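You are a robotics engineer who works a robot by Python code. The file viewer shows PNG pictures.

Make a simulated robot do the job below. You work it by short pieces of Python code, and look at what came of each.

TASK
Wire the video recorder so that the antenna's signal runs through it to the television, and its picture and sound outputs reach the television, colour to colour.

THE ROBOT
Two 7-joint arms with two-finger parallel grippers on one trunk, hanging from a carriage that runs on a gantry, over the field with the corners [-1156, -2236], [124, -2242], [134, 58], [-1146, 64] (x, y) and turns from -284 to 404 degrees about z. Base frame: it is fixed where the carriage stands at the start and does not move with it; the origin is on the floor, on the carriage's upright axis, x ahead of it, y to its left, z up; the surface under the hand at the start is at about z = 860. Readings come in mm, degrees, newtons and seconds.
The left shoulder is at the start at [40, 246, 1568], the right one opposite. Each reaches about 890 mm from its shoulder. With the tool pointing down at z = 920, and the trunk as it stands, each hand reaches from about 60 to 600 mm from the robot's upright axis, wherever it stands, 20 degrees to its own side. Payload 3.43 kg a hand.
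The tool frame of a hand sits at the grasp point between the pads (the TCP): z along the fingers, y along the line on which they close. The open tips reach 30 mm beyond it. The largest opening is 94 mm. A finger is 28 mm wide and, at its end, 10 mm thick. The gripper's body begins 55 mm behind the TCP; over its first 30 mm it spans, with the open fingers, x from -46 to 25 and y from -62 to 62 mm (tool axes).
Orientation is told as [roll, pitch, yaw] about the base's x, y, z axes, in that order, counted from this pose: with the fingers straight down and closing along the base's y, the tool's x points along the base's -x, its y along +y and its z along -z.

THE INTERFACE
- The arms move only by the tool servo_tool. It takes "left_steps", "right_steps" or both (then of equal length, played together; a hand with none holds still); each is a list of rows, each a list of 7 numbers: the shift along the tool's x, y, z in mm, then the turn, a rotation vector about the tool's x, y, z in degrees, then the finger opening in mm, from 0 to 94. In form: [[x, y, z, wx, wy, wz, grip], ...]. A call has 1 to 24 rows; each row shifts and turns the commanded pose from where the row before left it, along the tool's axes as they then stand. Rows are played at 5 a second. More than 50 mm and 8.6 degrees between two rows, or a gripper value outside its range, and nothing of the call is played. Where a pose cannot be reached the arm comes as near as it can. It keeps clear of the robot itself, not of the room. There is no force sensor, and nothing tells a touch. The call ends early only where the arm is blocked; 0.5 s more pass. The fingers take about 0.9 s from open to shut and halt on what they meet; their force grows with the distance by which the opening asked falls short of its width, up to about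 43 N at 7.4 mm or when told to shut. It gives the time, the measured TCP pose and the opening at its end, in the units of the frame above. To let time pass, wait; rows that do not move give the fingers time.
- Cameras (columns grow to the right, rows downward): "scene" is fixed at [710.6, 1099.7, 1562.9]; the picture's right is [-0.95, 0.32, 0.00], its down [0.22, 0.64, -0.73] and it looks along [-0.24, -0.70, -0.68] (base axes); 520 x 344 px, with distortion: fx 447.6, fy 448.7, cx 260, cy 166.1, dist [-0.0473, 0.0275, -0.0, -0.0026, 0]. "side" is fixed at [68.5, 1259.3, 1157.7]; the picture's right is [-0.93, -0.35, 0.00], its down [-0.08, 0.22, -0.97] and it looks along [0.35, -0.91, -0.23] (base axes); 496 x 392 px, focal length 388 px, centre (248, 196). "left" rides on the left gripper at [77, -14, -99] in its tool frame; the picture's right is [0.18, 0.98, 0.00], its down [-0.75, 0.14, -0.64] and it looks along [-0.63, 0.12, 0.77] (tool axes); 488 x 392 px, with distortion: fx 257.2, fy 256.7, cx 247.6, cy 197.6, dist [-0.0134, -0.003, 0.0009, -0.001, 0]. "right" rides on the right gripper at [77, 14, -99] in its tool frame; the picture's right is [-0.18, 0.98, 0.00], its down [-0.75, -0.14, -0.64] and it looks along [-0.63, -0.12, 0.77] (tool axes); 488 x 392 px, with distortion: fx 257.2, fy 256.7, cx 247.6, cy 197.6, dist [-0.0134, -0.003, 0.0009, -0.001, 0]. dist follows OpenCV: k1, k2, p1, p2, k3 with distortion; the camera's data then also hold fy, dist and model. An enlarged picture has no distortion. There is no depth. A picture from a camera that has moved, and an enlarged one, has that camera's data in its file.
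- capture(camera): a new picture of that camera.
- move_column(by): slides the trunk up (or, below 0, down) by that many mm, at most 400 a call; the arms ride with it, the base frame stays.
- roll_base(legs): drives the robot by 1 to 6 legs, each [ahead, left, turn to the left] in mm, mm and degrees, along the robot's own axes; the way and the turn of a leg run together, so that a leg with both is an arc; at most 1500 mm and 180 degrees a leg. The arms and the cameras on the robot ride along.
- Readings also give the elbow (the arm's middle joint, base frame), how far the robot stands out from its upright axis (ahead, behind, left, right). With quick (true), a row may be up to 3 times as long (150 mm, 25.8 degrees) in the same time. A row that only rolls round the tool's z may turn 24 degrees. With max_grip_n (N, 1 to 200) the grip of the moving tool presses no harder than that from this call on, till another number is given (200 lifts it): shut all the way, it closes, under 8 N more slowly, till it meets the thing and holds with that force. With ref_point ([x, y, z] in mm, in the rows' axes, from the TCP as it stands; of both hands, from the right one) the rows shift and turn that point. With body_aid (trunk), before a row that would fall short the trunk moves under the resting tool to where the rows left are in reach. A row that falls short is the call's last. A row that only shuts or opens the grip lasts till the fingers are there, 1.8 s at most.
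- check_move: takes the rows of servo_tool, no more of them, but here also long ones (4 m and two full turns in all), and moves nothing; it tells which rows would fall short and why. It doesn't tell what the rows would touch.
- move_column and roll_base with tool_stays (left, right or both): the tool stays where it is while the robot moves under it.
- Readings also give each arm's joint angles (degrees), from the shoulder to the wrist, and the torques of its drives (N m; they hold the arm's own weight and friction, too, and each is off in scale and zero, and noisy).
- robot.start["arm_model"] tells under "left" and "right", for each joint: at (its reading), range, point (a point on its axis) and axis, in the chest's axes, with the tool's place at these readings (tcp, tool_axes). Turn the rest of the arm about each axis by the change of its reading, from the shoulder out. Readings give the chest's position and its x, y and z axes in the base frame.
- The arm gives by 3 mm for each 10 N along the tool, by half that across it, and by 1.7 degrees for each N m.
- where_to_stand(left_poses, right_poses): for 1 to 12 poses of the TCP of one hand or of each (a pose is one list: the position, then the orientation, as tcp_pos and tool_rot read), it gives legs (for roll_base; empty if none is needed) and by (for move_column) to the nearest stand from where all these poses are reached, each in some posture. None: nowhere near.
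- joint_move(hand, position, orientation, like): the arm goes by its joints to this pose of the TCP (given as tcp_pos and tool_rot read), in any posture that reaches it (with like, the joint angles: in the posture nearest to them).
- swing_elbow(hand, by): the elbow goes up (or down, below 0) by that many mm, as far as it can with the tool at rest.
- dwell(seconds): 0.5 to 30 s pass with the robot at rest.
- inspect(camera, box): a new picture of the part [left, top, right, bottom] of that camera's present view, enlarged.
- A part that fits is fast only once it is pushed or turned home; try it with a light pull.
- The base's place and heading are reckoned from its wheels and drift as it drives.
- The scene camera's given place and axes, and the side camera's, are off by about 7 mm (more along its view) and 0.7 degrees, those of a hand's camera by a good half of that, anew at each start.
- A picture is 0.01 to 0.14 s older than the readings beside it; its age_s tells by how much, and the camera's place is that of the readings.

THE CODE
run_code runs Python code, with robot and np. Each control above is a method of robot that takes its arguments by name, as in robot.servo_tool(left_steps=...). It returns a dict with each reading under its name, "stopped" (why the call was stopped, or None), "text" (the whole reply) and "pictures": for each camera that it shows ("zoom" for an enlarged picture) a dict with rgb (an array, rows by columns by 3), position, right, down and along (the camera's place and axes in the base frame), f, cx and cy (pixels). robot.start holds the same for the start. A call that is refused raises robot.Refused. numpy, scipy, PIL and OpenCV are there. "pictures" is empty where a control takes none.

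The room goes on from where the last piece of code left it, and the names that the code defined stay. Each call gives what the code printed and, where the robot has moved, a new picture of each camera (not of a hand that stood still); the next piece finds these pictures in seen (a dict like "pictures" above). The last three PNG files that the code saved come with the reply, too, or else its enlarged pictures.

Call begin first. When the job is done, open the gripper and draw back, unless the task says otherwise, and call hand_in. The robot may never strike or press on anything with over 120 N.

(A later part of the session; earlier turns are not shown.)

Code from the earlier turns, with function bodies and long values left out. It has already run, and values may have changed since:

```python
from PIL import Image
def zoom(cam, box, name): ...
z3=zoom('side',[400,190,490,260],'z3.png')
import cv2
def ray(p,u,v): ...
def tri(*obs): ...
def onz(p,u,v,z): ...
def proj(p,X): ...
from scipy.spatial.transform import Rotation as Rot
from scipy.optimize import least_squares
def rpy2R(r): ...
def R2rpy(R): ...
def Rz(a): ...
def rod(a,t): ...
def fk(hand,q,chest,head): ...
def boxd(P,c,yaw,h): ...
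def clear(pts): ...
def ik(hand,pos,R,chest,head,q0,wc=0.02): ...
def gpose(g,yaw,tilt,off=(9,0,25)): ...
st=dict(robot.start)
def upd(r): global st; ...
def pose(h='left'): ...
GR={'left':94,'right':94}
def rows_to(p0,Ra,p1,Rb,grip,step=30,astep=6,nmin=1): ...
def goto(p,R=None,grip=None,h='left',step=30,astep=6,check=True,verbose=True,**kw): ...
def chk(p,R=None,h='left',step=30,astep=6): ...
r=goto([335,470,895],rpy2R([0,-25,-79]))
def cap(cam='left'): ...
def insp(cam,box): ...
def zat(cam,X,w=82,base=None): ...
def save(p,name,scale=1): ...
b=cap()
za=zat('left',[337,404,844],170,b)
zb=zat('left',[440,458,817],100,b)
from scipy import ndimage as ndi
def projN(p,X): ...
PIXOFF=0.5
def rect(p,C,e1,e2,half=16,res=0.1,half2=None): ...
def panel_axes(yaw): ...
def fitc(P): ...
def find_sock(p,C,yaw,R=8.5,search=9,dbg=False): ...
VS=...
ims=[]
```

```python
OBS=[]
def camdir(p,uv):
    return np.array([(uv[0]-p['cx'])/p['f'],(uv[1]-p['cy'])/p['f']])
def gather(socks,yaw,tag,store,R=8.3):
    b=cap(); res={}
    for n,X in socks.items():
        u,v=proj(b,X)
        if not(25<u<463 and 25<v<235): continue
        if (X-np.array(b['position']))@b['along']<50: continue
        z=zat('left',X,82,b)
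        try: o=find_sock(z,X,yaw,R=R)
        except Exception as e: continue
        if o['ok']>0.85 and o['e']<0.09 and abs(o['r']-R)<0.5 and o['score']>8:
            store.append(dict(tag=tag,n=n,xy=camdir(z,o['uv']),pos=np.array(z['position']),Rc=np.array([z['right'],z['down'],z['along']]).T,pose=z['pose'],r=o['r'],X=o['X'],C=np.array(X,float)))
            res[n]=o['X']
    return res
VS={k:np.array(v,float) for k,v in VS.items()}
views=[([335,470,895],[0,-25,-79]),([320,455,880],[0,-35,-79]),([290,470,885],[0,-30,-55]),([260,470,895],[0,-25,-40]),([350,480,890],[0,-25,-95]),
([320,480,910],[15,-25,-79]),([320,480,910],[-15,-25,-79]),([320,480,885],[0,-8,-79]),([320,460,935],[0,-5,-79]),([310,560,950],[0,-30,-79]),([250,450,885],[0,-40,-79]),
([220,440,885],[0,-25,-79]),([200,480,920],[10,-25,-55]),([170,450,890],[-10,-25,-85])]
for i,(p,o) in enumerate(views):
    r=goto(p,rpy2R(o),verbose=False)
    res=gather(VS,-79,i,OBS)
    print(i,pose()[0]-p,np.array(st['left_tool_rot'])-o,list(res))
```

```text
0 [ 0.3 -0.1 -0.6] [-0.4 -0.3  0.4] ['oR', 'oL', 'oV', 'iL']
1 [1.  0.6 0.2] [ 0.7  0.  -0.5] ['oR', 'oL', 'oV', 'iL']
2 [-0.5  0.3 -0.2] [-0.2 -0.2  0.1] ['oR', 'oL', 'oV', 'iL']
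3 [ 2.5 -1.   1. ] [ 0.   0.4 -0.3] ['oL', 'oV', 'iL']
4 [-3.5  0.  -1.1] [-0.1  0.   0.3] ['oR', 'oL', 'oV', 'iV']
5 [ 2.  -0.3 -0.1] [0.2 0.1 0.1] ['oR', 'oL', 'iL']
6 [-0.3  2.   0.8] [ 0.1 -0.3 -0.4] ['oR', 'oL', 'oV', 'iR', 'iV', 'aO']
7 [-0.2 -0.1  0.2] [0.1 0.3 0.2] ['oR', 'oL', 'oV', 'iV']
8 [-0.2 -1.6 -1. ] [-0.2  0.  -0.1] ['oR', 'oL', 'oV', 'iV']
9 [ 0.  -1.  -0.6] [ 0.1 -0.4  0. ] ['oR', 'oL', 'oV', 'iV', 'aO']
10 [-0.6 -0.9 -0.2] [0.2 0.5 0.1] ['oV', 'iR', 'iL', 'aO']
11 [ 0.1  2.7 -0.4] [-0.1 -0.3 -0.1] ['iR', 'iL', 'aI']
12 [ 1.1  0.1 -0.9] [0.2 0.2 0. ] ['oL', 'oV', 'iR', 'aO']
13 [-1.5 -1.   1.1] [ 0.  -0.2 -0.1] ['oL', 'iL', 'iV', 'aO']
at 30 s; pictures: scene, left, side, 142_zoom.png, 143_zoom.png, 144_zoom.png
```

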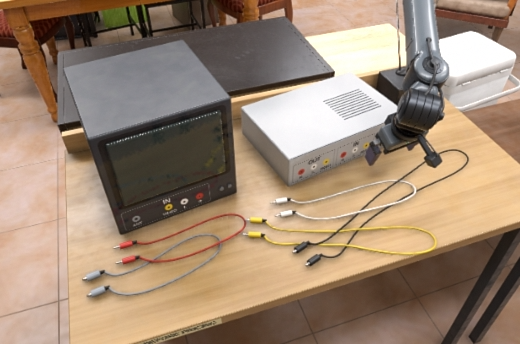

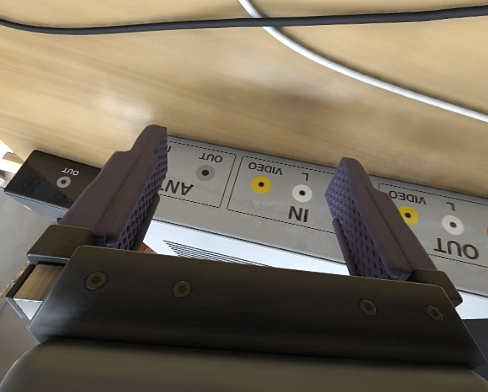

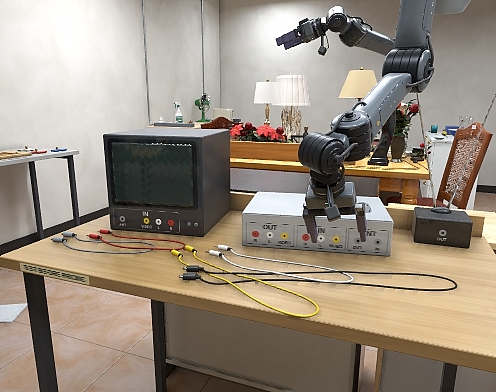

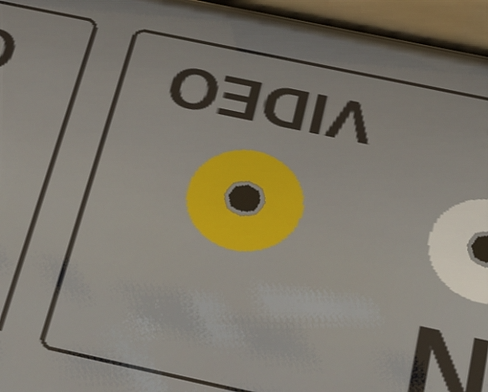

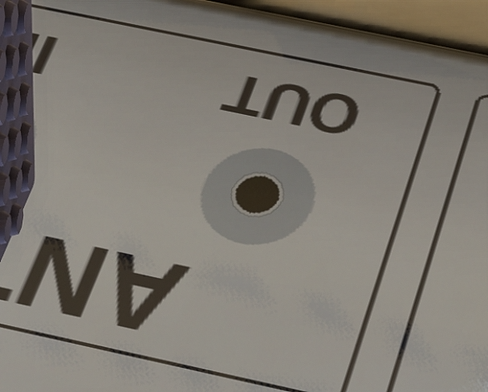

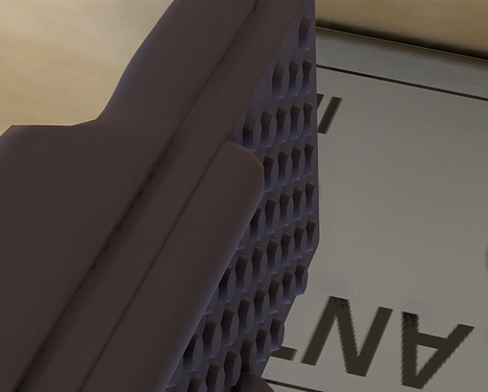

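```python
print(st['left_elbow'],st['left_joint angles'],st['chest position'])
names=list(VS)
# nominal mount
Ts=[(o['pose'][1].T@(o['pos']-o['pose'][0]), o['pose'][1].T@o['Rc']) for o in OBS]
tc0=np.mean([t for t,_ in Ts],0); Rc0=Rot.from_matrix(np.array([r for _,r in Ts])).mean().as_matrix()
np.set_printoptions(precision=3); print(tc0,np.std([t for t,_ in Ts],0),Rc0)
tags=sorted(set(o['tag'] for o in OBS))
def resid(x,free):
    dt=x[:3]; dR=Rot.from_rotvec(np.radians(x[3:6])).as_matrix(); P=x[6:30].reshape(8,3); out=[]
    E=x[31:].reshape(-1,6)
    for o in OBS:
        p,R=o['pose']
        if free:
            e=E[tags.index(o['tag'])]; p=p+e[:3]; R=Rot.from_rotvec(np.radians(e[3:])).as_matrix()@R
        c=(R@Rc0@dR).T@(P[names.index(o['n'])]-(p+R@(tc0+dt)))
        out+=list((c[:2]/c[2]-o['xy'])*c[2]/0.08)
    out+=list(x[:3]/4)+list(x[3:6]/0.5)+[x[30]]
    if free: out+=list((E/np.array([.4,.4,.4,.15,.15,.15])).ravel())
    return np.array(out)
x0=np.r_[np.zeros(6),np.array([VS[n] for n in names]).ravel(),0]
s1=least_squares(resid,x0,args=(False,),loss='soft_l1'); print(s1.x[:6]); print(s1.x[6:30].reshape(8,3)); print('rms mm',0.08*np.sqrt(np.mean(s1.fun[:2*len(OBS)]**2)))
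s2=least_squares(resid,np.r_[s1.x,np.zeros(6*len(tags))],args=(True,)); print(s2.x[:6]); print(s2.x[6:30].reshape(8,3)); print('rms mm',0.08*np.sqrt(np.mean(s2.fun[:2*len(OBS)]**2)))
print(s2.x[31:].reshape(-1,6))
cov=np.linalg.inv(s2.jac.T@s2.jac); print(np.sqrt(np.diag(cov))[:12])
```

```text
[55.4, 244.0, 1229.7] [0.9, -5.3, 69.5, 71.8, -16.1, -94.1, -139.9] [-1.0, 0.1, 1567.8]
[ 77.806 -15.042 -99.138] [0.946 1.029 0.834] [[ 0.184 -0.754 -0.631]
 [ 0.983  0.141  0.118]
 [ 0.    -0.642  0.767]]
[ 0.781 -2.637  5.063  0.123 -0.131 -0.048]
[[371.903 400.66  833.963]
 [336.256 394.268 834.105]
 [300.58  388.028 834.357]
 [249.761 378.445 834.008]
 [214.196 371.863 834.16 ]
 [178.657 365.858 834.372]
 [128.697 356.883 834.457]
 [ 87.845 355.219 837.502]]
rms mm 0.5163925208600839
[-0.287 -2.55   4.208 -0.014 -0.131 -0.097]
[[ 371.891  400.315  835.983]
 [ 336.416  393.823  836.014]
 [ 300.932  387.454  836.111]
 [ 249.722  378.189  836.189]
 [ 214.382  371.869  836.336]
 [ 179.157  365.5    836.412]
 [ 129.273  356.628  836.591]
 [3691.245 7778.386 4590.774]]
rms mm 0.01868035661774805
[[ 0.36   0.022 -0.256  0.063 -0.118 -0.01 ]
 [-0.522 -0.693  0.07  -0.074 -0.009 -0.025]
 [ 0.277 -0.639 -0.064 -0.065 -0.023  0.024]
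 [-0.437 -0.032 -0.116  0.018  0.08  -0.056]
 [ 0.423  0.385  0.303 -0.026  0.018 -0.028]
 [-0.134  0.746  0.475  0.028  0.044 -0.101]
 [-0.93  -0.316 -0.249  0.021  0.042  0.011]
 [ 0.448 -0.016 -0.402  0.078 -0.013  0.12 ]
 [-0.118 -0.117 -0.49   0.066 -0.045 -0.027]
 [-0.003  0.154 -0.009  0.049 -0.014  0.008]
 [ 0.597  1.116 -0.184  0.146  0.034 -0.018]
 [-0.163 -0.204  0.184 -0.056  0.019 -0.033]
 [ 0.18  -0.33   0.67  -0.234 -0.117  0.052]
 [ 0.022 -0.077  0.068 -0.018 -0.037  0.021]]
code11:25: RuntimeWarning: invalid value encountered in sqrt
  cov=np.linalg.inv(s2.jac.T@s2.jac); print(np.sqrt(np.diag(cov))[:12])
[0.705 0.592 0.684 0.142 0.133 0.126 0.569 0.599 0.783 0.592 0.527 0.753]
at 30 s; pictures: none, as the robot has not moved
```

```python
np.set_printoptions(precision=2)
za=insp('side',[400,190,490,260]); zb=insp('side',[370,30,470,130])
def shift(a,b):
    g=lambda x: cv2.cvtColor(x,cv2.COLOR_RGB2GRAY).astype(np.float32)
    return cv2.phaseCorrelate(g(a),g(b))
print(shift(z3['rgb'][120:330,70:410],za['rgb'][120:330,70:410]))
save(np.hstack([z3['rgb'],za['rgb']]),'z1.png'); save(zb,'z2.png')
r=upd(robot.swing_elbow(hand='left',by=50)); print(r['text'])
zb=insp('side',[370,30,470,130]); save(zb,'z3.png')
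r=robot.capture(camera='left'); print(r['text']); print(r.keys())
```

```text
((0.00244121335342129, -0.00783028652345763), 1.0014704870588986)
time_s: 32.2
left_tcp_pos: [169.3, 451.2, 893.1]
left_tool_rot: [-10.2, -25.1, -85.0]
left_opening: 94.2
left_joint angles: [-11.5, 27.2, 26.8, 52.2, -80.9, -42.4, -51.7]
left_joint torques: [2.54, 12.03, 4.07, 4.44, -0.95, -0.03, -0.08]
left_elbow: [8.5, 412.2, 1272.6]
right_tcp_pos: [479.6, -245.7, 1378.8]
right_tool_rot: [0.6, -69.8, -0.5]
right_opening: 94.1
right_joint angles: [3.5, 54.1, -31.2, 141.6, 25.8, -63.0, 36.1]
right_joint torques: [6.2, 8.22, 3.48, 7.87, 1.0, 0.51, -0.13]
right_elbow: [81.0, -510.3, 1357.7]
trunk travel left (down, up): [-721.0, 60.0]
robot x, y, heading: [2.6, 3.7, -0.1]
stands out: [513.0, 94.0, 644.0, 590.0]
chest position: [-1.0, 0.1, 1567.6]
chest axes: [[1.0, 0.0, 0.0], [0.0, 1.0, -0.0001], [0.0, 0.0001, 1.0]]
taken
dict_keys(['stopped', 'text', 'taken', 'pictures'])
at 32 s; pictures: scene, side, z1.png, z2.png, z3.png
```

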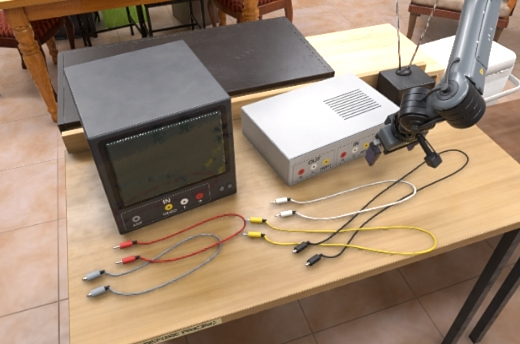

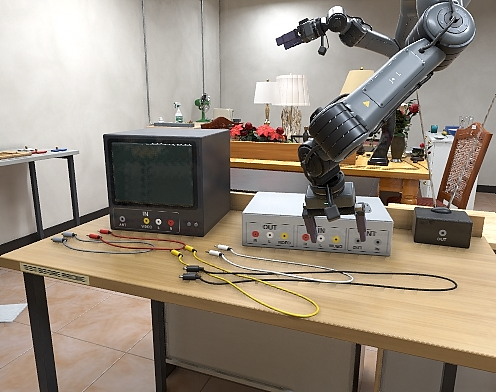

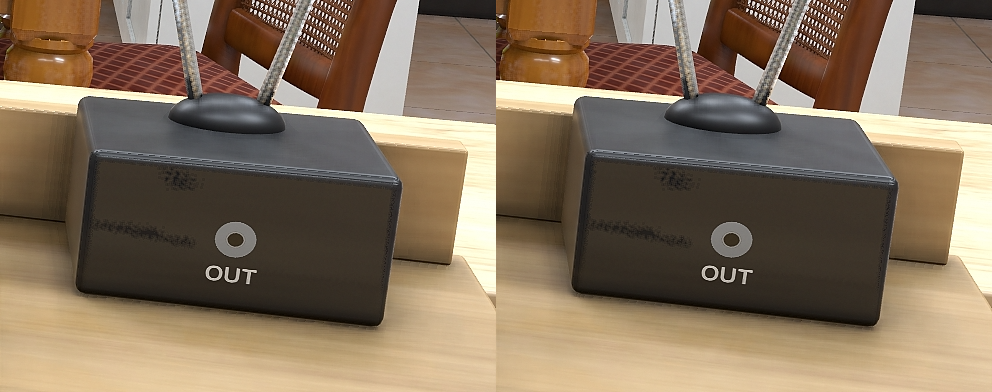

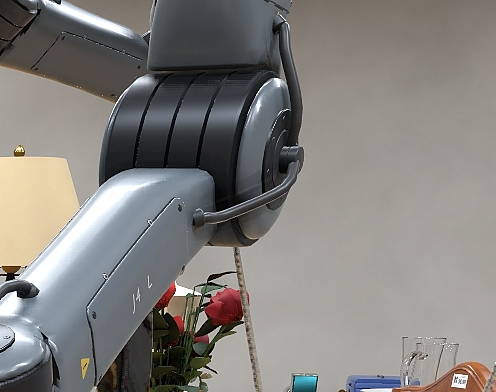

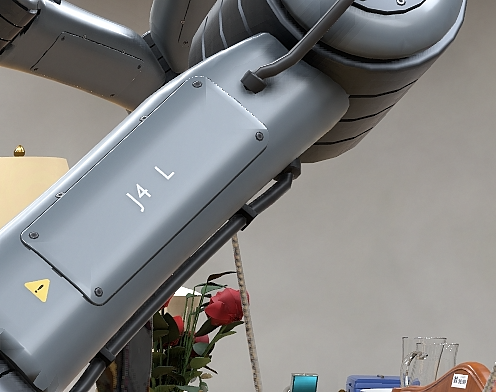

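```python
np.set_printoptions(precision=3)
for o in OBS[:10]:
    print(o['tag'],o['n'],o['pos'],o['pose'][1].T@(o['pos']-o['pose'][0]), np.degrees(Rot.from_matrix(Rc0.T@o['pose'][1].T@o['Rc']).as_rotvec()))
OB=[o for o in OBS if o['n']!='aI']
def resid(x,free):
    dt=x[:3]; dR=Rot.from_rotvec(np.radians(x[3:6])).as_matrix(); P=x[6:27].reshape(7,3); out=[]
    E=x[27:].reshape(-1,6)
    for o in OB:
        R=o['Rc']@Rc0.T; p=o['pos']-R@tc0
        if free:
            e=E[tags.index(o['tag'])]; p=p+e[:3]; R=Rot.from_rotvec(np.radians(e[3:])).as_matrix()@R
        c=(R@Rc0@dR).T@(P[names.index(o['n'])]-(p+R@(tc0+dt)))
        out+=list((c[:2]/c[2]-o['xy'])*c[2]/0.04)
    out+=list(x[:3]/4)+list(x[3:6]/0.5)
    if free: out+=list((E/np.array([.3,.3,.3,.1,.1,.1])).ravel())
    return np.array(out)
x0=np.r_[np.zeros(6),s2.x[6:27]]
s1=least_squares(resid,x0,args=(False,),loss='soft_l1'); print(tc0+s1.x[:3],s1.x[:6]); print(s1.x[6:27].reshape(7,3)); print('rms mm',0.04*np.sqrt(np.mean(s1.fun[:2*len(OB)]**2)))
s3=least_squares(resid,np.r_[s1.x,np.zeros(6*len(tags))],args=(True,)); print(tc0+s3.x[:3],s3.x[:6]); print(s3.x[6:27].reshape(7,3)); print('rms mm',0.04*np.sqrt(np.mean(s3.fun[:2*len(OB)]**2)))
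print(s3.x[27:].reshape(-1,6))
cov=np.linalg.inv(s3.jac.T@s3.jac); print(np.sqrt(np.diag(cov))[:12])
```

```text
0 oR [300.  577.9 950.4] [ 78.091 -13.946 -98.76 ] [-0.036  0.013  0.17 ]
0 oL [300.  577.9 950.4] [ 78.091 -13.946 -98.76 ] [-0.036  0.013  0.17 ]
0 oV [300.  577.9 950.4] [ 78.091 -13.946 -98.76 ] [-0.036  0.013  0.17 ]
0 iL [300.  577.9 950.4] [ 78.091 -13.946 -98.76 ] [-0.036  0.013  0.17 ]
1 oR [282.2 569.5 916.1] [ 76.94  -16.199 -97.905] [-0.057 -0.025  0.087]
1 oL [282.2 569.5 916.1] [ 76.94  -16.199 -97.905] [-0.057 -0.025  0.087]
1 oV [282.2 569.5 916.1] [ 76.94  -16.199 -97.905] [-0.057 -0.025  0.087]
1 iL [282.2 569.5 916.1] [ 76.94  -16.199 -97.905] [-0.057 -0.025  0.087]
2 oR [210.1 557.3 931.8] [ 77.335 -15.282 -99.338] [-0.007  0.001  0.06 ]
2 oL [210.1 557.3 931.8] [ 77.335 -15.282 -99.338] [-0.007  0.001  0.06 ]
[ 75.862 -17.074 -94.742] [-1.944 -2.032  4.396  0.268 -0.044 -0.065]
[[372.043 400.841 836.341]
 [336.81  393.899 836.173]
 [301.945 387.022 835.851]
 [251.271 376.789 835.951]
 [215.447 371.487 836.167]
 [180.484 366.261 836.82 ]
 [129.858 353.778 835.162]]
rms mm 0.5438313707287664
[ 76.593 -18.069 -94.108] [-1.214 -3.027  5.03   0.071  0.032 -0.013]
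[[371.924 399.959 835.617]
 [336.55  393.47  835.597]
 [301.197 386.967 835.554]
 [250.127 377.473 835.42 ]
 [214.834 370.85  835.357]
 [179.527 364.472 835.363]
 [129.479 355.252 835.312]]
rms mm 0.014695776252102246
[[-0.631 -0.406 -0.122 -0.026  0.059 -0.003]
 [ 0.344  0.884  0.285  0.032  0.02   0.04 ]
 [ 0.084 -0.346 -0.377  0.03  -0.015 -0.01 ]
 [ 0.226  0.582  0.147  0.05  -0.067  0.07 ]
 [ 0.301 -0.669 -0.002 -0.081  0.034  0.127]
 [ 0.39   0.36   0.177  0.016 -0.031  0.045]
 [-0.329  0.97   0.034  0.142  0.015 -0.086]
 [-0.387 -0.42   0.122 -0.061  0.036 -0.03 ]
 [ 1.118 -0.062  0.606 -0.126 -0.028  0.092]
 [-0.341 -0.516 -0.428  0.05  -0.046 -0.048]
 [-0.671 -0.201 -0.516  0.07  -0.02  -0.051]
 [ 0.005 -0.307  0.333 -0.073 -0.009 -0.011]
 [ 0.265 -0.189 -0.284  0.024 -0.009 -0.061]
 [-0.373  0.32   0.023  0.027  0.063 -0.076]]
[0.499 0.415 0.488 0.097 0.092 0.09  0.401 0.421 0.557 0.415 0.374 0.537]
at 32 s; pictures: none, as the robot has not moved
```

```python
tcN=np.array([77,-14,-99.])
def avgpose(pos,Rc,tp):
    R=Rc@Rc0.T; p=pos-R@tcN
    if tp is None: return p,R
    return (p+tp[0])/2, Rot.from_matrix(np.array([R,tp[1]])).mean().as_matrix()
for o in OB: o['ap']=avgpose(o['pos'],o['Rc'],o['pose'])
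def resid(x):
    dt=x[:3]; dR=Rot.from_rotvec(np.radians(x[3:6])).as_matrix(); P=x[6:27].reshape(7,3); out=[]
    E=x[27:].reshape(-1,6)
    for o in OB:
        p,R=o['ap']
        e=E[tags.index(o['tag'])]; p=p+e[:3]; R=Rot.from_rotvec(np.radians(e[3:])).as_matrix()@R
        c=(R@Rc0@dR).T@(P[names.index(o['n'])]-(p+R@(tcN+dt)))
        out+=list((c[:2]/c[2]-o['xy'])*c[2]/0.025)
    out+=list(x[:3]/3)+list(x[3:6]/0.4)+list((P[:,2]-P[:,2].mean())/0.05)
    out+=list((E/np.array([.45,.45,.45,.08,.08,.08])).ravel())
    return np.array(out)
s4=least_squares(resid,s3.x); print(tcN+s4.x[:3],s4.x[:6]); P=s4.x[6:27].reshape(7,3); print(P); print(np.linalg.norm(np.diff(P,axis=0),axis=1)); print('rms mm',0.025*np.sqrt(np.mean(s4.fun[:2*len(OB)]**2)))
print(s4.x[27:].reshape(-1,6).std(0)); cov=np.linalg.inv(s4.jac.T@s4.jac); print(np.sqrt(np.diag(cov))[:9])
print('panel dir',np.degrees(np.arctan2(*(P[0]-P[6])[[1,0]])))
tcC=tcN+s4.x[:3]; RcC=Rc0@Rot.from_rotvec(np.radians(s4.x[3:6])).as_matrix()
for i,n in enumerate(names[:7]): VS[n]=P[i].copy()
def setcam(p,tp):
    q=dict(p); pp,R=tp; Rc=R@RcC
    q.update(position=pp+R@tcC,right=Rc[:,0],down=Rc[:,1],along=Rc[:,2],tool=(pp,R)); return q
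def cor(p):
    return setcam(p,avgpose(np.array(p['position']),np.array([p['right'],p['down'],p['along']]).T,p.get('pose')))
def intool(p): return setcam(p,(np.zeros(3),np.eye(3)))
def lcap(): return cor(cap('left'))
def lz(X,w=82,b=None):
    if b is None: b=lcap()
    return setcam(zat('left',X,w,b),b['tool'])
# ring radius from refined poses
rr=[]
for o in OB:
    f=panel_axes(-79)[0]; X=P[names.index(o['n'])]; p,R=o['ap']; e=s4.x[27:].reshape(-1,6)[tags.index(o['tag'])]
    dtrue=(R@RcC)[:,2]@(X-(p+e[:3]+R@tcC)); dnom=o['Rc'][:,2]@(o['X']-o['pos']); rr.append((o['n'],o['r']*dtrue/dnom))
for n in names[:7]: print(n,np.mean([r for m,r in rr if m==n]),np.std([r for m,r in rr if m==n]))
r=goto([330,520,960],rpy2R([0,-15,-60]))
r=goto([400,490,900],rpy2R([0,15,10]))
```

```text
[ 76.501 -17.163 -94.641] [-0.499 -3.163  4.359  0.01  -0.084 -0.016]
[[371.948 400.023 836.153]
 [336.524 393.578 836.156]
 [301.114 387.171 836.169]
 [249.958 377.852 836.138]
 [214.662 371.38  836.145]
 [179.399 365.02  836.164]
 [129.406 355.912 836.157]]
[36.006 35.985 51.998 35.884 35.832 50.816]
rms mm 0.008995953847993935
[0.341 0.356 0.245 0.02  0.018 0.021]
[0.623 0.546 0.638 0.08  0.085 0.064 0.503 0.487 0.703]
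panel dir 10.307580331710371
oR 8.583874640484112 0.01514692657535392
oL 8.521852321454498 0.020356120450050325
oV 8.563615598075389 0.021415336891540508
iR 8.567115139588369 0.02234176466757564
iL 8.531588460329932 0.009423217589112558
iV 8.578000684451517 0.015520193970869978
aO 8.56583039113717 0.019365697524244604
left at [329.4 520.  958.4] [  0.  -15.  -60.3] err [-0.6  0.  -1.6] 0.3 open 94.2 q [-1.5, 27.7, 32.0, 60.1, -73.5, -49.0, -27.4] elb [60.4, 416.4, 1274.4]
left at [400.6 489.5 900.8] [ 0.  15.  10.4] err [ 0.6 -0.5  0.8] 0.4 open 94.2 q [21.7, 20.4, 18.0, 33.4, -26.8, -73.8, 9.3] elb [184.0, 370.9, 1287.4]
at 37 s; pictures: scene, left, side
```

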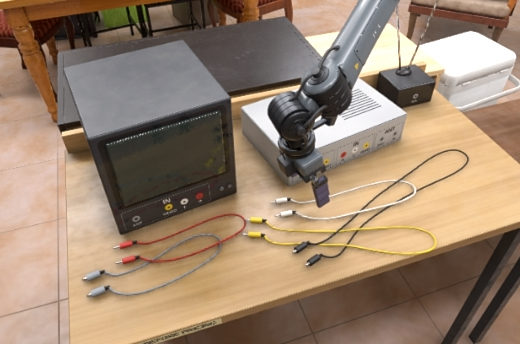

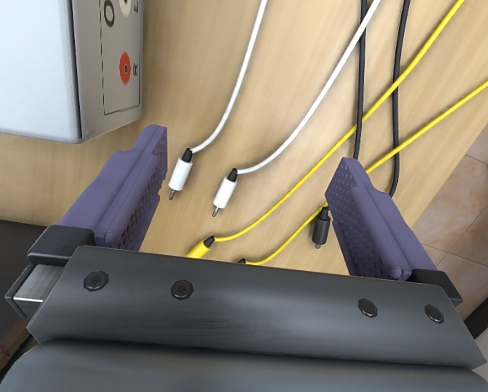

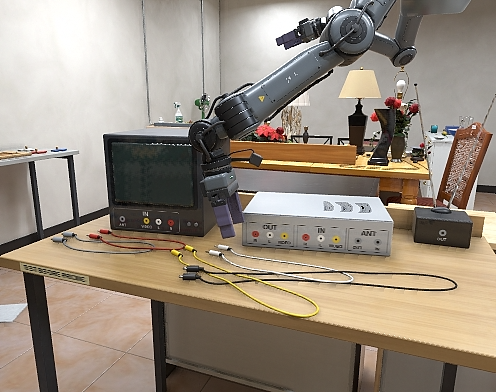

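```python
def topview(p,C,half=30,res=0.1,half2=None,grid=10):
    if half2 is None: half2=half
    im=rect(p,C,np.array([1.,0,0]),np.array([0,-1.,0]),half,res,half2).copy()
    if grid:
        for x in np.arange(np.ceil((C[0]-half)/grid)*grid,C[0]+half,grid):
            u=int(round((x-C[0]+half)/res)); cv2.line(im,(u,0),(u,10),(0,0,255),1); cv2.putText(im,'%d'%x,(u-12,22),0,0.38,(0,0,255),1)
            for y in np.arange(np.ceil((C[1]-half2)/grid)*grid,C[1]+half2,grid):
                v=int(round((C[1]+half2-y)/res)); cv2.circle(im,(u,v),1,(0,0,255),-1)
        for y in np.arange(np.ceil((C[1]-half2)/grid)*grid,C[1]+half2,grid):
            v=int(round((C[1]+half2-y)/res)); cv2.line(im,(0,v),(10,v),(0,0,255),1); cv2.putText(im,'%d'%y,(12,v+4),0,0.38,(0,0,255),1)
    return im
r=goto([440,492,880],rpy2R([0,28,10]))
bA=lcap(); W2=np.array([442,490,808.]); zA=lz(W2,110,bA); save(zA,'z1.png',2)
r=goto([442,490,880],rpy2R([0,-25,-79]))
r=goto([442,500,862],rpy2R([0,-25,-79]))
bB=lcap(); zB=lz(W2,130,bB); save(zB,'z2.png',2)
save(np.hstack([topview(zA,W2),topview(zB,W2)]),'z3.png')
```

```text
left at [412.6 489.6 896.1] [-0.1 18.6 10. ] err [-27.4  -2.4  16.1] 9.4 open 94.2 q [34.4, 19.4, 17.7, 12.9, -0.5, -69.4, -15.9] elb [243.3, 369.5, 1323.9]
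left at [433.5 489.5 883. ] [ -5.2 -17.7 -62.2] err [-8.5 -0.5  3. ] 17.27 open 94.2 q [35.5, 23.7, 50.7, 4.6, 0.0, -56.7, -114.8] elb [230.6, 402.9, 1332.3]
left at [433.  490.2 882.6] [ -5.3 -18.6 -62.6] err [-9.  -9.8 20.6] 16.52 open 94.2 q [35.0, 23.1, 52.4, 6.2, 1.5, -58.0, -117.5] elb [229.2, 398.5, 1334.1]
at 42 s; pictures: scene, left, side, z1.png, z2.png, z3.png
```

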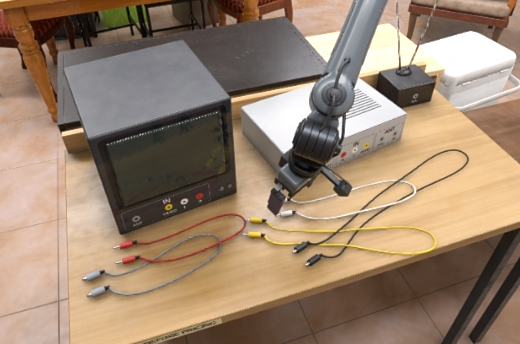

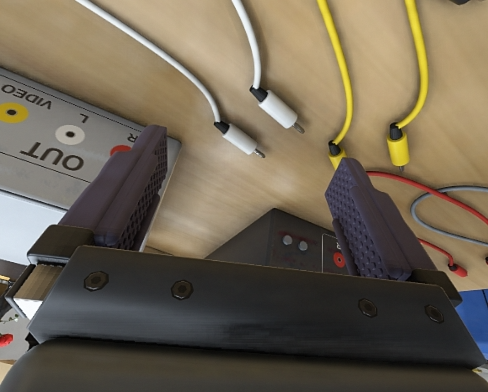

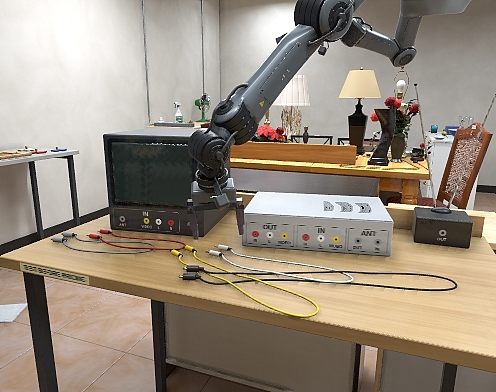

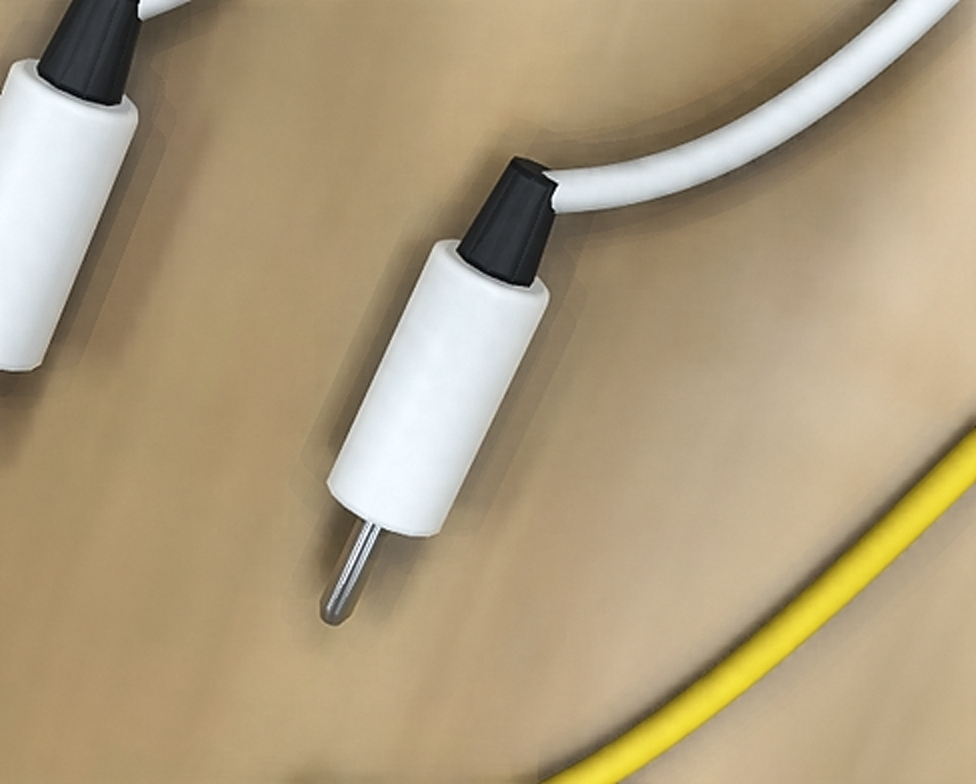

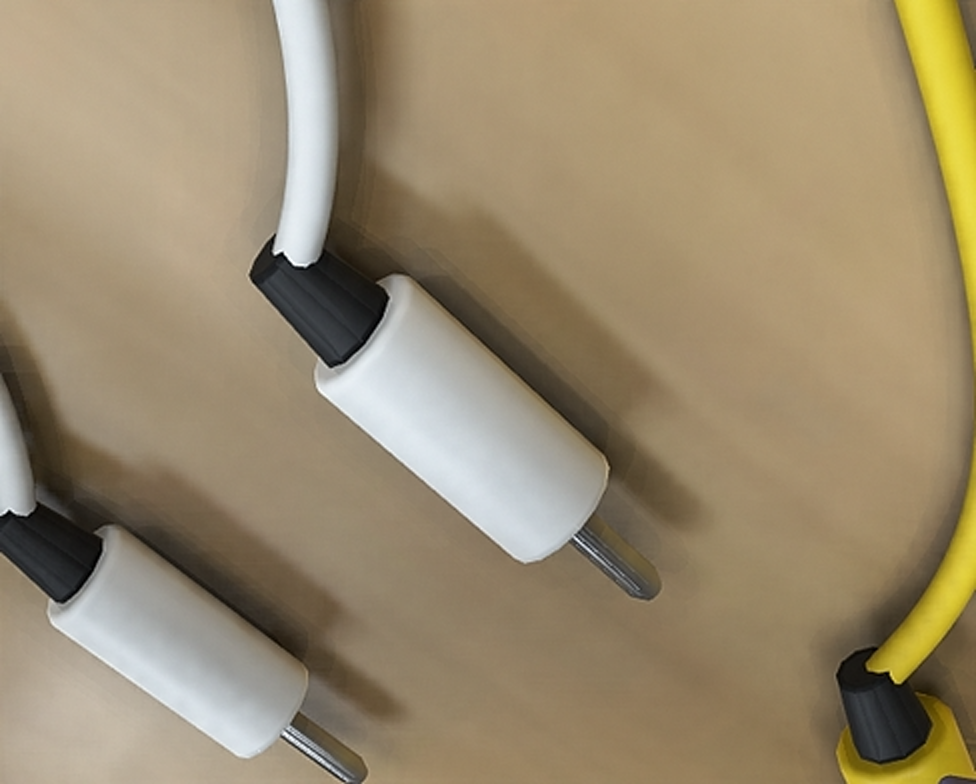

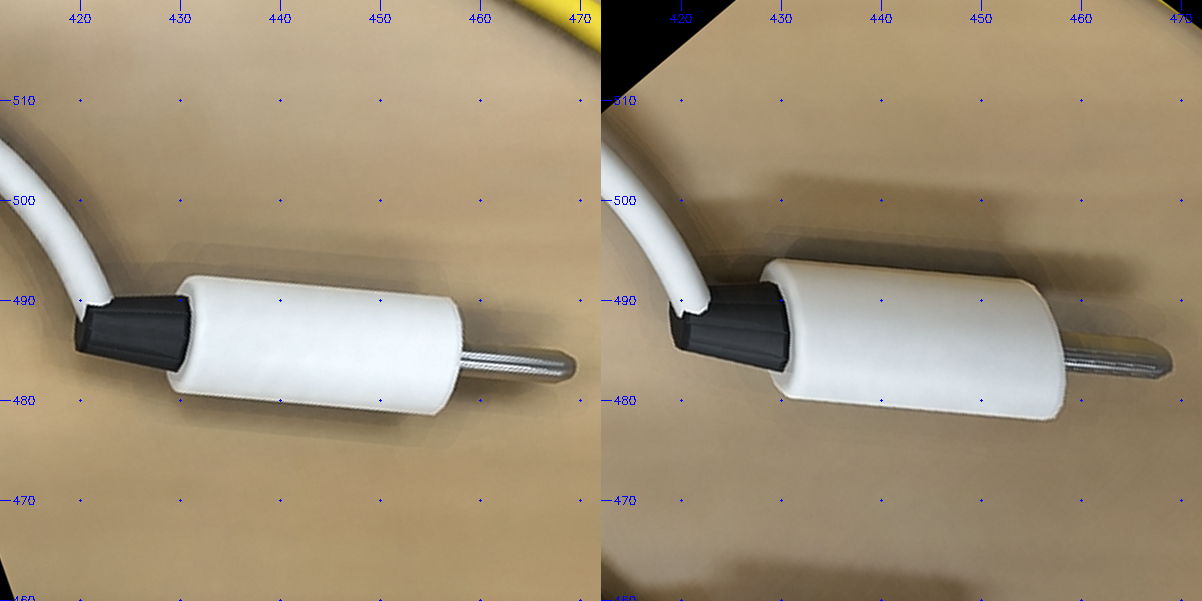

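```python
def goto(p,R=None,grip=None,h='left',step=30,astep=6,verbose=True,**kw):
    p0,Ra=pose(h)
    if R is None: R=Ra
    g=GR[h] if grip is None else grip
    rows=rows_to(p0,Ra,np.array(p,float),R,g,step,astep)
    crow=rows if len(rows)<=24 else rows_to(p0,Ra,np.array(p,float),R,g,1e9,1e9,nmin=24)
    t=robot.check_move(**{h+'_steps':crow})['text']
    if 'every row is in reach' not in t: raise RuntimeError('not played: '+t)
    GR[h]=g
    for i in range(0,len(rows),24):
        r=upd(robot.servo_tool(**{h+'_steps':rows[i:i+24]},**kw))
        if r.get('stopped') or 'out of reach' in r['text']: raise RuntimeError(r['text'])
    p1,R1=pose(h)
    if verbose: print(h,'at',p1,np.array(st[h+'_tool_rot']),'err',p1-p,round(np.degrees(Rot.from_matrix(R1@R.T).magnitude()),2),'open',st[h+'_opening'],'q',st[h+'_joint angles'],'elb',st[h+'_elbow'])
    return r
r=goto([340,520,990],rpy2R([0,-15,-40]))

DIM={'rca':dict(L=26.,r=5.8,pl=13.,pr=1.6,cl=10.,c0=3.9,c1=2.3,fil=0.8)}
TH=np.linspace(0,2*np.pi,48,endpoint=False)
def axis_of(yaw,pitch): 
    y,p=np.radians(yaw),np.radians(pitch); return np.array([np.cos(p)*np.cos(y),np.cos(p)*np.sin(y),np.sin(p)])
def parts(P0,a,d):
    e1=np.cross(a,[0.01,0.02,1.]); e1/=np.linalg.norm(e1); e2=np.cross(a,e1); ring=np.cos(TH)[:,None]*e1+np.sin(TH)[:,None]*e2
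    mk=lambda prof: np.vstack([P0+s*a+r*ring for s,r in prof])
    f=d['fil']; k=0.293*f
    body=mk([(0,d['r']-f),(-k,d['r']-k),(-f,d['r']),(-d['L']+f,d['r']),(-d['L']+k,d['r']-k),(-d['L'],d['r']-f)])
    pin=mk([(0,d['pr'])]+[(d['pl']-d['pr']+d['pr']*np.sin(t),d['pr']*np.cos(t)+1e-3) for t in np.linspace(0,np.pi/2,5)])
    cone=mk([(-d['L'],d['c0']),(-d['L']-d['cl'],d['c1'])])
    return [body,pin,cone]
def hulls(p,P0,a,d):
    out=[]
    for X in parts(P0,a,d):
        uv=projN(p,X); idx=cv2.convexHull(uv.astype(np.float32),returnPoints=False)[:,0]; out.append(uv[idx])
    return out
def sdist(H,Q):
    E=np.roll(H,-1,0)-H; L=np.linalg.norm(E,axis=1); k=L>1e-3; N=np.c_[E[k,1],-E[k,0]]/L[k,None]; Hk=H[k]
    if ((Hk-H.mean(0))*N).sum()<0: N=-N
    return (Q@N.T-(Hk*N).sum(1)).max(1)
def samples(H,sp):
    Hc=np.vstack([H,H[:1]]); s=np.r_[0,np.cumsum(np.linalg.norm(np.diff(Hc,axis=0),axis=1))]; t=np.arange(0,s[-1],sp)
    g=lambda t: np.c_[np.interp(t%s[-1],s,Hc[:,0]),np.interp(t%s[-1],s,Hc[:,1])]
    Q=g(t); T=g(t+1.5)-g(t-1.5); T/=np.linalg.norm(T,axis=1)[:,None]; N=np.c_[T[:,1],-T[:,0]]
    if ((Q-H.mean(0))*N).sum()<0: N=-N
    return Q,N
def edges(p,P0,a,d,rng,mask=None,thr=4):
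    if 'I' not in p: p['I']=cv2.GaussianBlur(p['rgb'].astype(np.float32),(0,0),0.9)
    I=p['I']; Hs=hulls(p,P0,a,d); ppm=p['f']/((P0-p['position'])@p['along']); out=[]
    behind=(p['position']-(P0-d['L']*a))@a<0; ahead=(p['position']-P0)@a>0
    for k,H in enumerate(Hs):
        Q,N=samples(H,0.6*ppm); ok=np.ones(len(Q),bool)
        if k==0: ok&=(sdist(Hs[2],Q)>0.6*ppm)&(sdist(Hs[1],Q)>0.4*ppm)
        if k==1 and not ahead: ok&=sdist(Hs[0],Q)>0.8*ppm
        if k==2 and not behind: ok&=sdist(Hs[0],Q)>0.8*ppm
        ok&=(Q[:,0]>8)&(Q[:,1]>8)&(Q[:,0]<I.shape[1]-8)&(Q[:,1]<I.shape[0]-8)
        Q,N=Q[ok],N[ok]
        if mask is not None and len(Q):
            ok=~mask[Q[:,1].astype(int),Q[:,0].astype(int)]; Q,N=Q[ok],N[ok]
        if not len(Q): out.append(np.zeros((0,2))); continue
        t=np.arange(-rng*ppm-1,rng*ppm+1.01,0.5); X=Q[:,None,:]+t[None,:,None]*N[:,None,:]-PIXOFF
        V=np.stack([ndi.map_coordinates(I[...,c],[X[...,1],X[...,0]],order=1,mode='nearest') for c in range(3)],-1)
        G=np.linalg.norm(V[:,2:]-V[:,:-2],axis=2); tt=t[1:-1]; j=(G*np.exp(-0.5*(tt/(1.2*rng*ppm))**2)).argmax(1)
        w=np.maximum(G-0.6*G[np.arange(len(j)),j][:,None],0)*(np.abs(tt[None]-tt[j][:,None])<2.1)+1e-9
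        off=(w*tt).sum(1)/w.sum(1); ok=(G[np.arange(len(j)),j]>thr)&(j>0)&(j<len(tt)-1)
        out.append((Q+off[:,None]*N)[ok])
    return out,ppm
def fitplug(pics,model,x0,prior=None,rngs=(1.5,1.0,0.6,0.4),masks=None,wts=(1,0.6,0.7)):
    # model(x,i)->(P0,a,dims)
    x=np.array(x0,float)
    for rng in rngs:
        Es=[edges(p,*model(x,i),rng,None if masks is None else masks[i]) for i,p in enumerate(pics)]
        def f(x):
            out=[]
            for i,p in enumerate(pics):
                Hs=hulls(p,*model(x,i))
                for H,Q,w in zip(Hs,Es[i][0],wts):
                    if len(Q): out.append(w*sdist(H,Q)/Es[i][1]/0.1)
            out=np.concatenate(out); sc=max(1,rng*2)
            out=np.sign(out)*np.sqrt(sc*sc*np.log1p((out/sc)**2))*0.4
            return np.r_[out,prior(x)] if prior else out
        s=least_squares(lambda dx:f(x+dx-1),np.ones(len(x)),diff_step=1e-2,max_nfev=25); x=x+s.x-1
    n=sum(len(Q) for E in Es for Q in E[0])
    try: sd=np.sqrt(np.diag(np.linalg.inv(s.jac.T@s.jac)))
    except Exception: sd=None
    return x,dict(n=n,med=float(np.median(np.abs(s.fun[:n]))/4),sd=sd,Es=Es)
def overlay(p,P0,a,d,E=None,sc=2):
    im=cv2.resize(p['rgb'],None,fx=sc,fy=sc,interpolation=cv2.INTER_CUBIC)
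    for H in hulls(p,P0,a,d): cv2.polylines(im,[np.round((H*sc-0.5)*16).astype(np.int32)],True,(0,255,0),1,cv2.LINE_AA,4)
    if E is not None:
        for Q in E[0]:
            for q in Q: cv2.circle(im,tuple(int(round(v*sc-0.5)) for v in q),1,(255,0,255),-1)
    return im
keys=['L','r','pl','pr','cl','c0','c1','fil']
def m1(x,i): return x[:3]+(x[5:8] if i==1 else 0),axis_of(x[3],x[4]),dict(zip(keys,x[8:]))
x0=np.r_[456.3,484.7,807,-4.5,0,0,0,0,[DIM['rca'][k] for k in keys]]
x,info=fitplug([zA,zB],m1,x0,prior=lambda x:np.r_[x[5:8]/0.65,x[4]/1,(x[15]-0.8)/0.3])
print(x,info['n'],info['med'],info['sd'])
save(overlay(zA,*m1(x,0),info['Es'][0]),'z1.png'); save(overlay(zB,*m1(x,1),info['Es'][1]),'z2.png')
```

```text
left at [340.7 520.1 990.4] [  0.2 -15.  -40. ] err [0.7 0.1 0.4] 0.2 open 94.2 q [13.4, -6.3, 64.3, 83.8, 3.4, -87.4, -106.4] elb [131.6, 235.9, 1241.6]
[456.494 484.49  806.888  -5.046  -0.105  -0.493   0.051   0.189  26.361
   5.925  13.729   0.739   9.942   3.826   2.7     0.907] 395 0.025020057353480868 [0.414 0.102 0.999 0.111 0.26  0.169 0.573 0.474 0.19  0.037 0.324 0.077
 0.131 0.081 0.099 0.156]
at 44 s; pictures: scene, left, side, z1.png, z2.png
```

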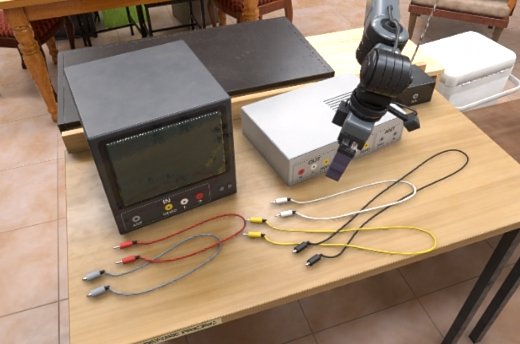

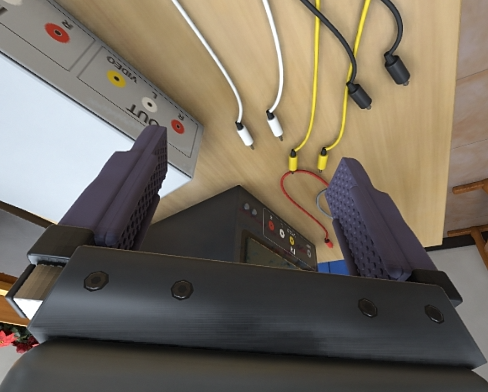

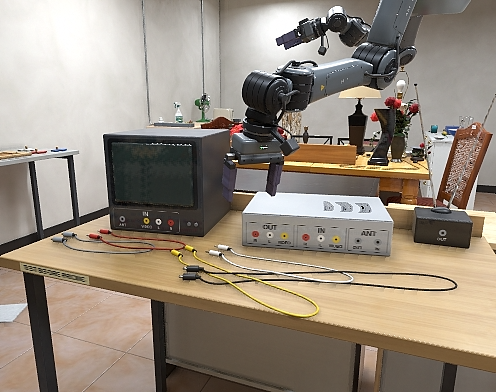

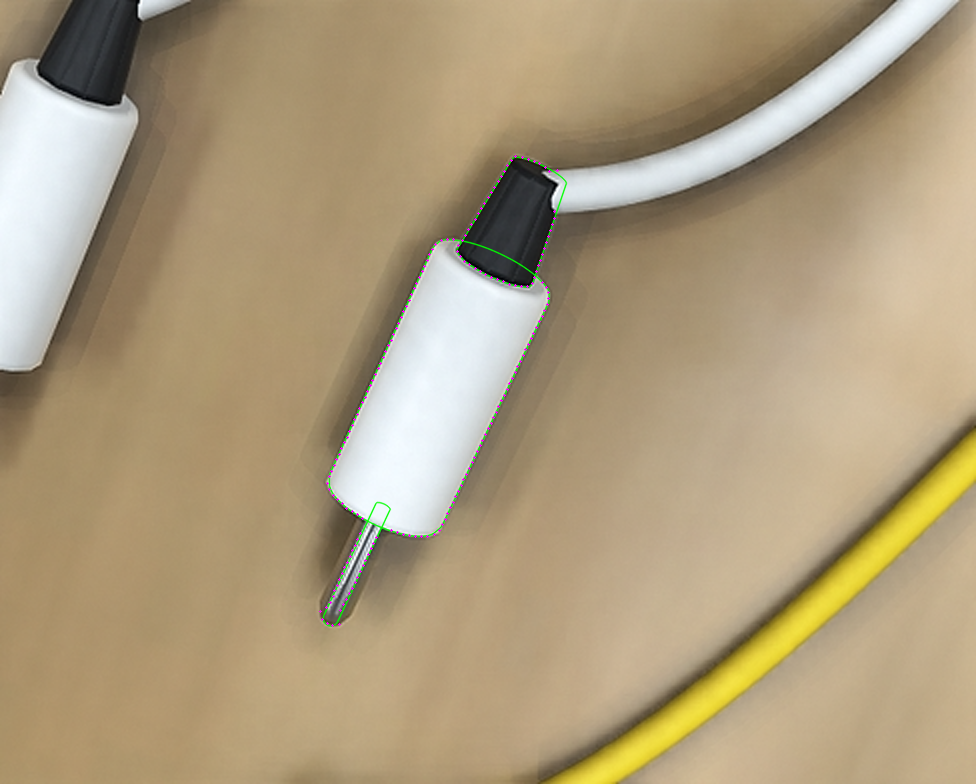

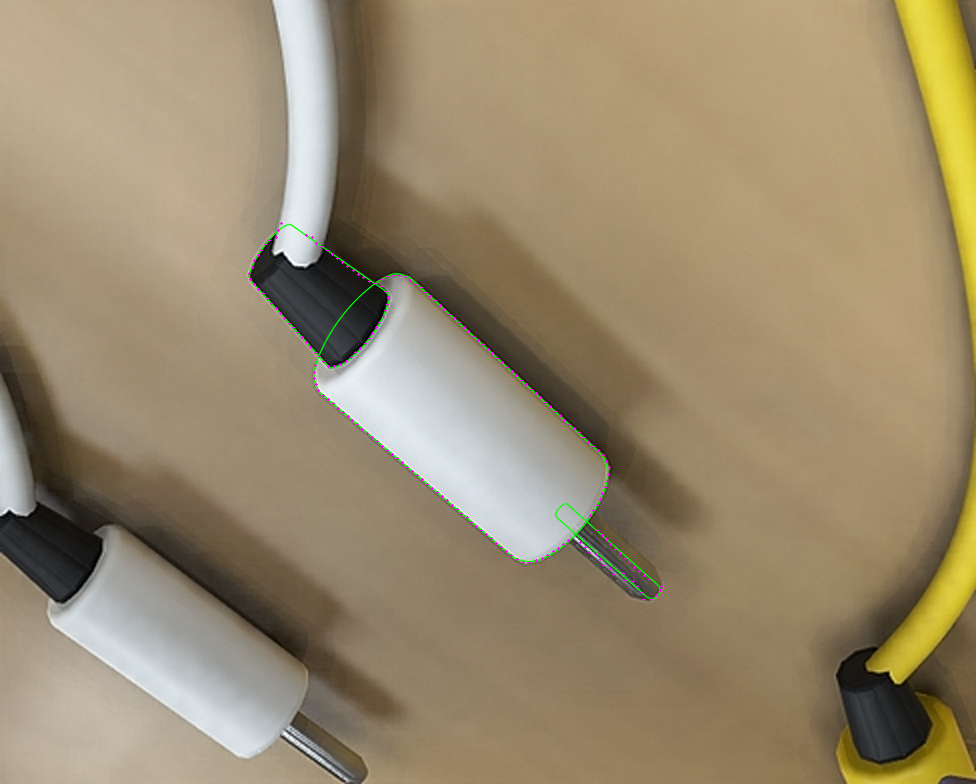

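```python
np.set_printoptions(precision=1)
DIM['rca']=dict(L=26.3,r=5.92,pl=13.8,pr=1.6,cl=9.95,c0=3.83,c1=2.6,fil=0.9)
TVc=np.array([683,265,933.]); TVh=np.array([137,137,132.])
def Cpose(C,yaw,tilt):
    R=rpy2R([0,-tilt,yaw]); return np.array(C,float)-R@np.array([14,0,30.]),R
T={'tvANT':((752,450,831),-81.5),'tvV':((681,437,831),-81.5),'tvVback':((678,480,831),-81.5),'tvR':((611,427,831),-81.5),'vR':((367,428,831),-79.7),'vV':((296,415,831),-79.7),'w2':((428,487,802),-5),'y2':((515,522,802),-5),'r2':((772,498,802),0),'g1':((840,512,802),15),'g2':((835,552,802),15)}
rodA=(np.array([-45,175,870.]),np.array([34,185,1196.]))
def roddist(pts):
    Q=rodA[0]+np.linspace(0,1,12)[:,None]*(rodA[1]-rodA[0]); P=np.vstack([a+np.linspace(0,1,8)[:,None]*(b-a) for a,b in ((pts[1],pts[3]),(pts[3],pts[4]))])
    return np.linalg.norm(P[:,None]-Q[None],axis=2).min()
for head,cz in ((-15,1450),(-40,1400)):
    print(head,cz)
    for n,(g,yaw) in T.items():
        p,R=Cpose(g,yaw,25)
        q,e,c,pts=ik('left',p,R,(125,52,cz),head,np.array([20,30,30,50,-30,-60,-60.]))
        print('  ',n,q,round(e,1),c,pts[3],round(roddist(pts)))
```

```text
-15 1450
   tvANT [  42.5   27.9   55.1   10.1   -0.8  -69.2 -120.5] 1.5 [131.7  36.8  46.3  50.3] [ 474.7  400.6 1250.3] 333
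   tvV [ 23.4  27.9  42.1  30.8 -66.6 -62.1 -54.4] 0.0 [118.9  68.4  65.7  48.5] [ 405.   415.2 1193.6] 329
   tvVback [ 24.8  25.7  58.4  31.6 -51.6 -75.8 -77.5] 0.0 [115.3  69.6 108.7  91.4] [ 404.9  408.6 1190.1] 328
   tvR [ 14.1  16.9  58.7  51.3 -83.7 -73.5 -45. ] 0.0 [134.3  66.5  66.2  48.9] [ 349.   375.1 1147.1] 307
   vR [  22.1  -16.7  114.3   99.   -48.5 -105.6 -125.6] 0.0 [184.5 166.4 167.8 157.6] [ 318.4  182.6 1136.9] 260
   vV [  23.9  -17.6  127.2  103.4  -50.7 -106.3 -136.1] 0.0 [185.6 192.6 222.7 216. ] [ 319.8  173.1 1140.4] 260
   w2 [-27.1  -5.   55.6  94.4 -49.1 -40.4   3.8] 0.0 [373.6 223.4 164.3 149.9] [  92.   311.9 1139.6] 145
   y2 [-19.2   7.7  50.5  83.2 -47.5 -41.9   8.6] 0.0 [313.2 175.1 127.  120.2] [ 157.8  369.7 1129.5] 216
   r2 [ 22.5  36.1  -5.6  33.5 -32.7 -24.4  36.1] 0.1 [131.5  57.1  44.2  46.8] [ 408.   435.  1207.3] 331
   g1 [ 40.7  25.2  32.6  10.2  -0.2 -29.8 -11. ] 21.5 [120.4  -4.3   6.1  27.3] [ 476.4  377.8 1240.1] 333
   g2 [ 39.8  27.5  38.9  10.2  -0.1 -29.7 -17.4] 29.7 [124.1  24.9  37.   62.9] [ 470.6  394.2 1241.7] 333
-40 1400
   tvANT [  0.9  49.4  61.6  20.7 -78.7 -46.  -44.4] 0.0 [79.4 68.5 68.1 50.8] [ 504.5  413.9 1200.5] 348
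   tvV [  21.6   25.2  120.2   56.   -84.  -111.6  -68.4] 0.1 [ 10.2 -49.4  65.8  48.5] [ 494.3  283.6 1119.9] 348
   tvVback [  11.8   31.8  117.1   44.1  -84.  -103.1  -65.1] 0.1 [ 23.7  -8.3 108.7  91.5] [ 476.1  342.9 1129.7] 348
   tvR [  22.     6.9  113.5   85.8  -36.  -109.8 -115.6] 0.0 [ 48.8 -34.4  26.2  48.9] [ 445.   195.4 1086.7] 338
   vR [  19.5   -4.7  138.8  106.3  -19.5 -115.  -157.5] 0.0 [118.5 124.3 146.7 157.6] [ 379.2  150.7 1072.4] 314
   vV [  18.    -7.5  146.1  108.4  -13.9 -115.  -170.5] 0.0 [140.8 147.8 197.9 216. ] [ 357.7  143.  1070.4] 305
   w2 [-29.  -17.1  92.6  97.3 -67.8 -34.7   9.7] 0.0 [306.  221.2 164.3 149.9] [ 144.3  266.  1109.5] 152
   y2 [-26.6  -3.7  88.8  88.4 -66.  -39.   13.5] 0.0 [261.6 172.2 127.  120.2] [ 203.6  319.7 1095.7] 227
   r2 [-22.5  33.8  48.9  62.4 -44.7 -31.5  41.6] 0.1 [109.   49.1  44.2  46.8] [ 383.5  428.2 1144.3] 339
   g1 [-12.9  48.7  26.3  45.3 -37.2 -24.9  64.6] 0.1 [81.4 39.5 27.1 33.1] [ 467.7  429.7 1185.7] 348
   g2 [ -8.9  47.5  36.7  35.9 -37.4 -25.8  49.2] 0.1 [73.4 53.  67.3 73.3] [ 475.9  421.2 1183.4] 348
at 44 s; pictures: none, as the robot has not moved
```

```python
def state(h='left'):
    ch=np.array(st['chest position']); ax=np.array(st['chest axes']); head=np.degrees(np.arctan2(ax[0][1],ax[0][0]))
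    p,R,pts=fk(h,np.array(st[h+'_joint angles']),ch,head)
    print('base',st['robot x, y, heading'],'chest',ch,'tcp',pose(h)[0],np.array(st[h+'_tool_rot']),'q',st[h+'_joint angles'],'elb',st[h+'_elbow'],'TVclear',clear(pts),'rod',round(roddist(pts)))
    return pts
r=goto([360,540,1020],rpy2R([0,-15,-30]))
r=upd(robot.roll_base(legs=[[120,46,-15]])); state()
r=upd(robot.swing_elbow(hand='left',by=30)); state()
r=upd(robot.move_column(by=-100,tool_stays='left')); state()
```

```text
left at [ 361.7  540.2 1021.8] [  0.1 -14.9 -30. ] err [1.7 0.2 1.8] 0.14 open 94.2 q [15.0, -4.0, 61.5, 85.2, 8.5, -89.1, -99.0] elb [139.6, 248.1, 1245.4]
base [122.3, 30.3, -14.9] chest [ 124.    29.7 1567.7] tcp [ 611.5  456.3 1020.6] [  0.1 -14.9 -45.1] q [15.0, -4.1, 61.6, 85.2, 8.4, -89.0, -99.1] elb [324.7, 235.4, 1243.2] TVclear [221.8  95.5 102.6  83. ] rod 298
base [122.7, 30.4, -14.9] chest [ 124.2   29.8 1567.6] tcp [ 611.7  456.3 1020.4] [  0.2 -15.  -45.1] q [26.2, 0.3, 61.1, 74.5, 72.5, -82.0, -161.0] elb [391.2, 244.2, 1271.7] TVclear [195.  116.2 119.7  83.1] rod 354
base [122.7, 30.4, -14.9] chest [ 124.4   30.6 1469.5] tcp [ 611.6  456.7 1021. ] [  0.1 -14.9 -45.1] q [5.0, 16.3, 28.3, 90.8, 79.3, -115.1, -136.0] elb [310.0, 351.0, 1154.4] TVclear [175.4  60.2  75.6  84.4] rod 286
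at 50 s; pictures: scene, right, left, side
```

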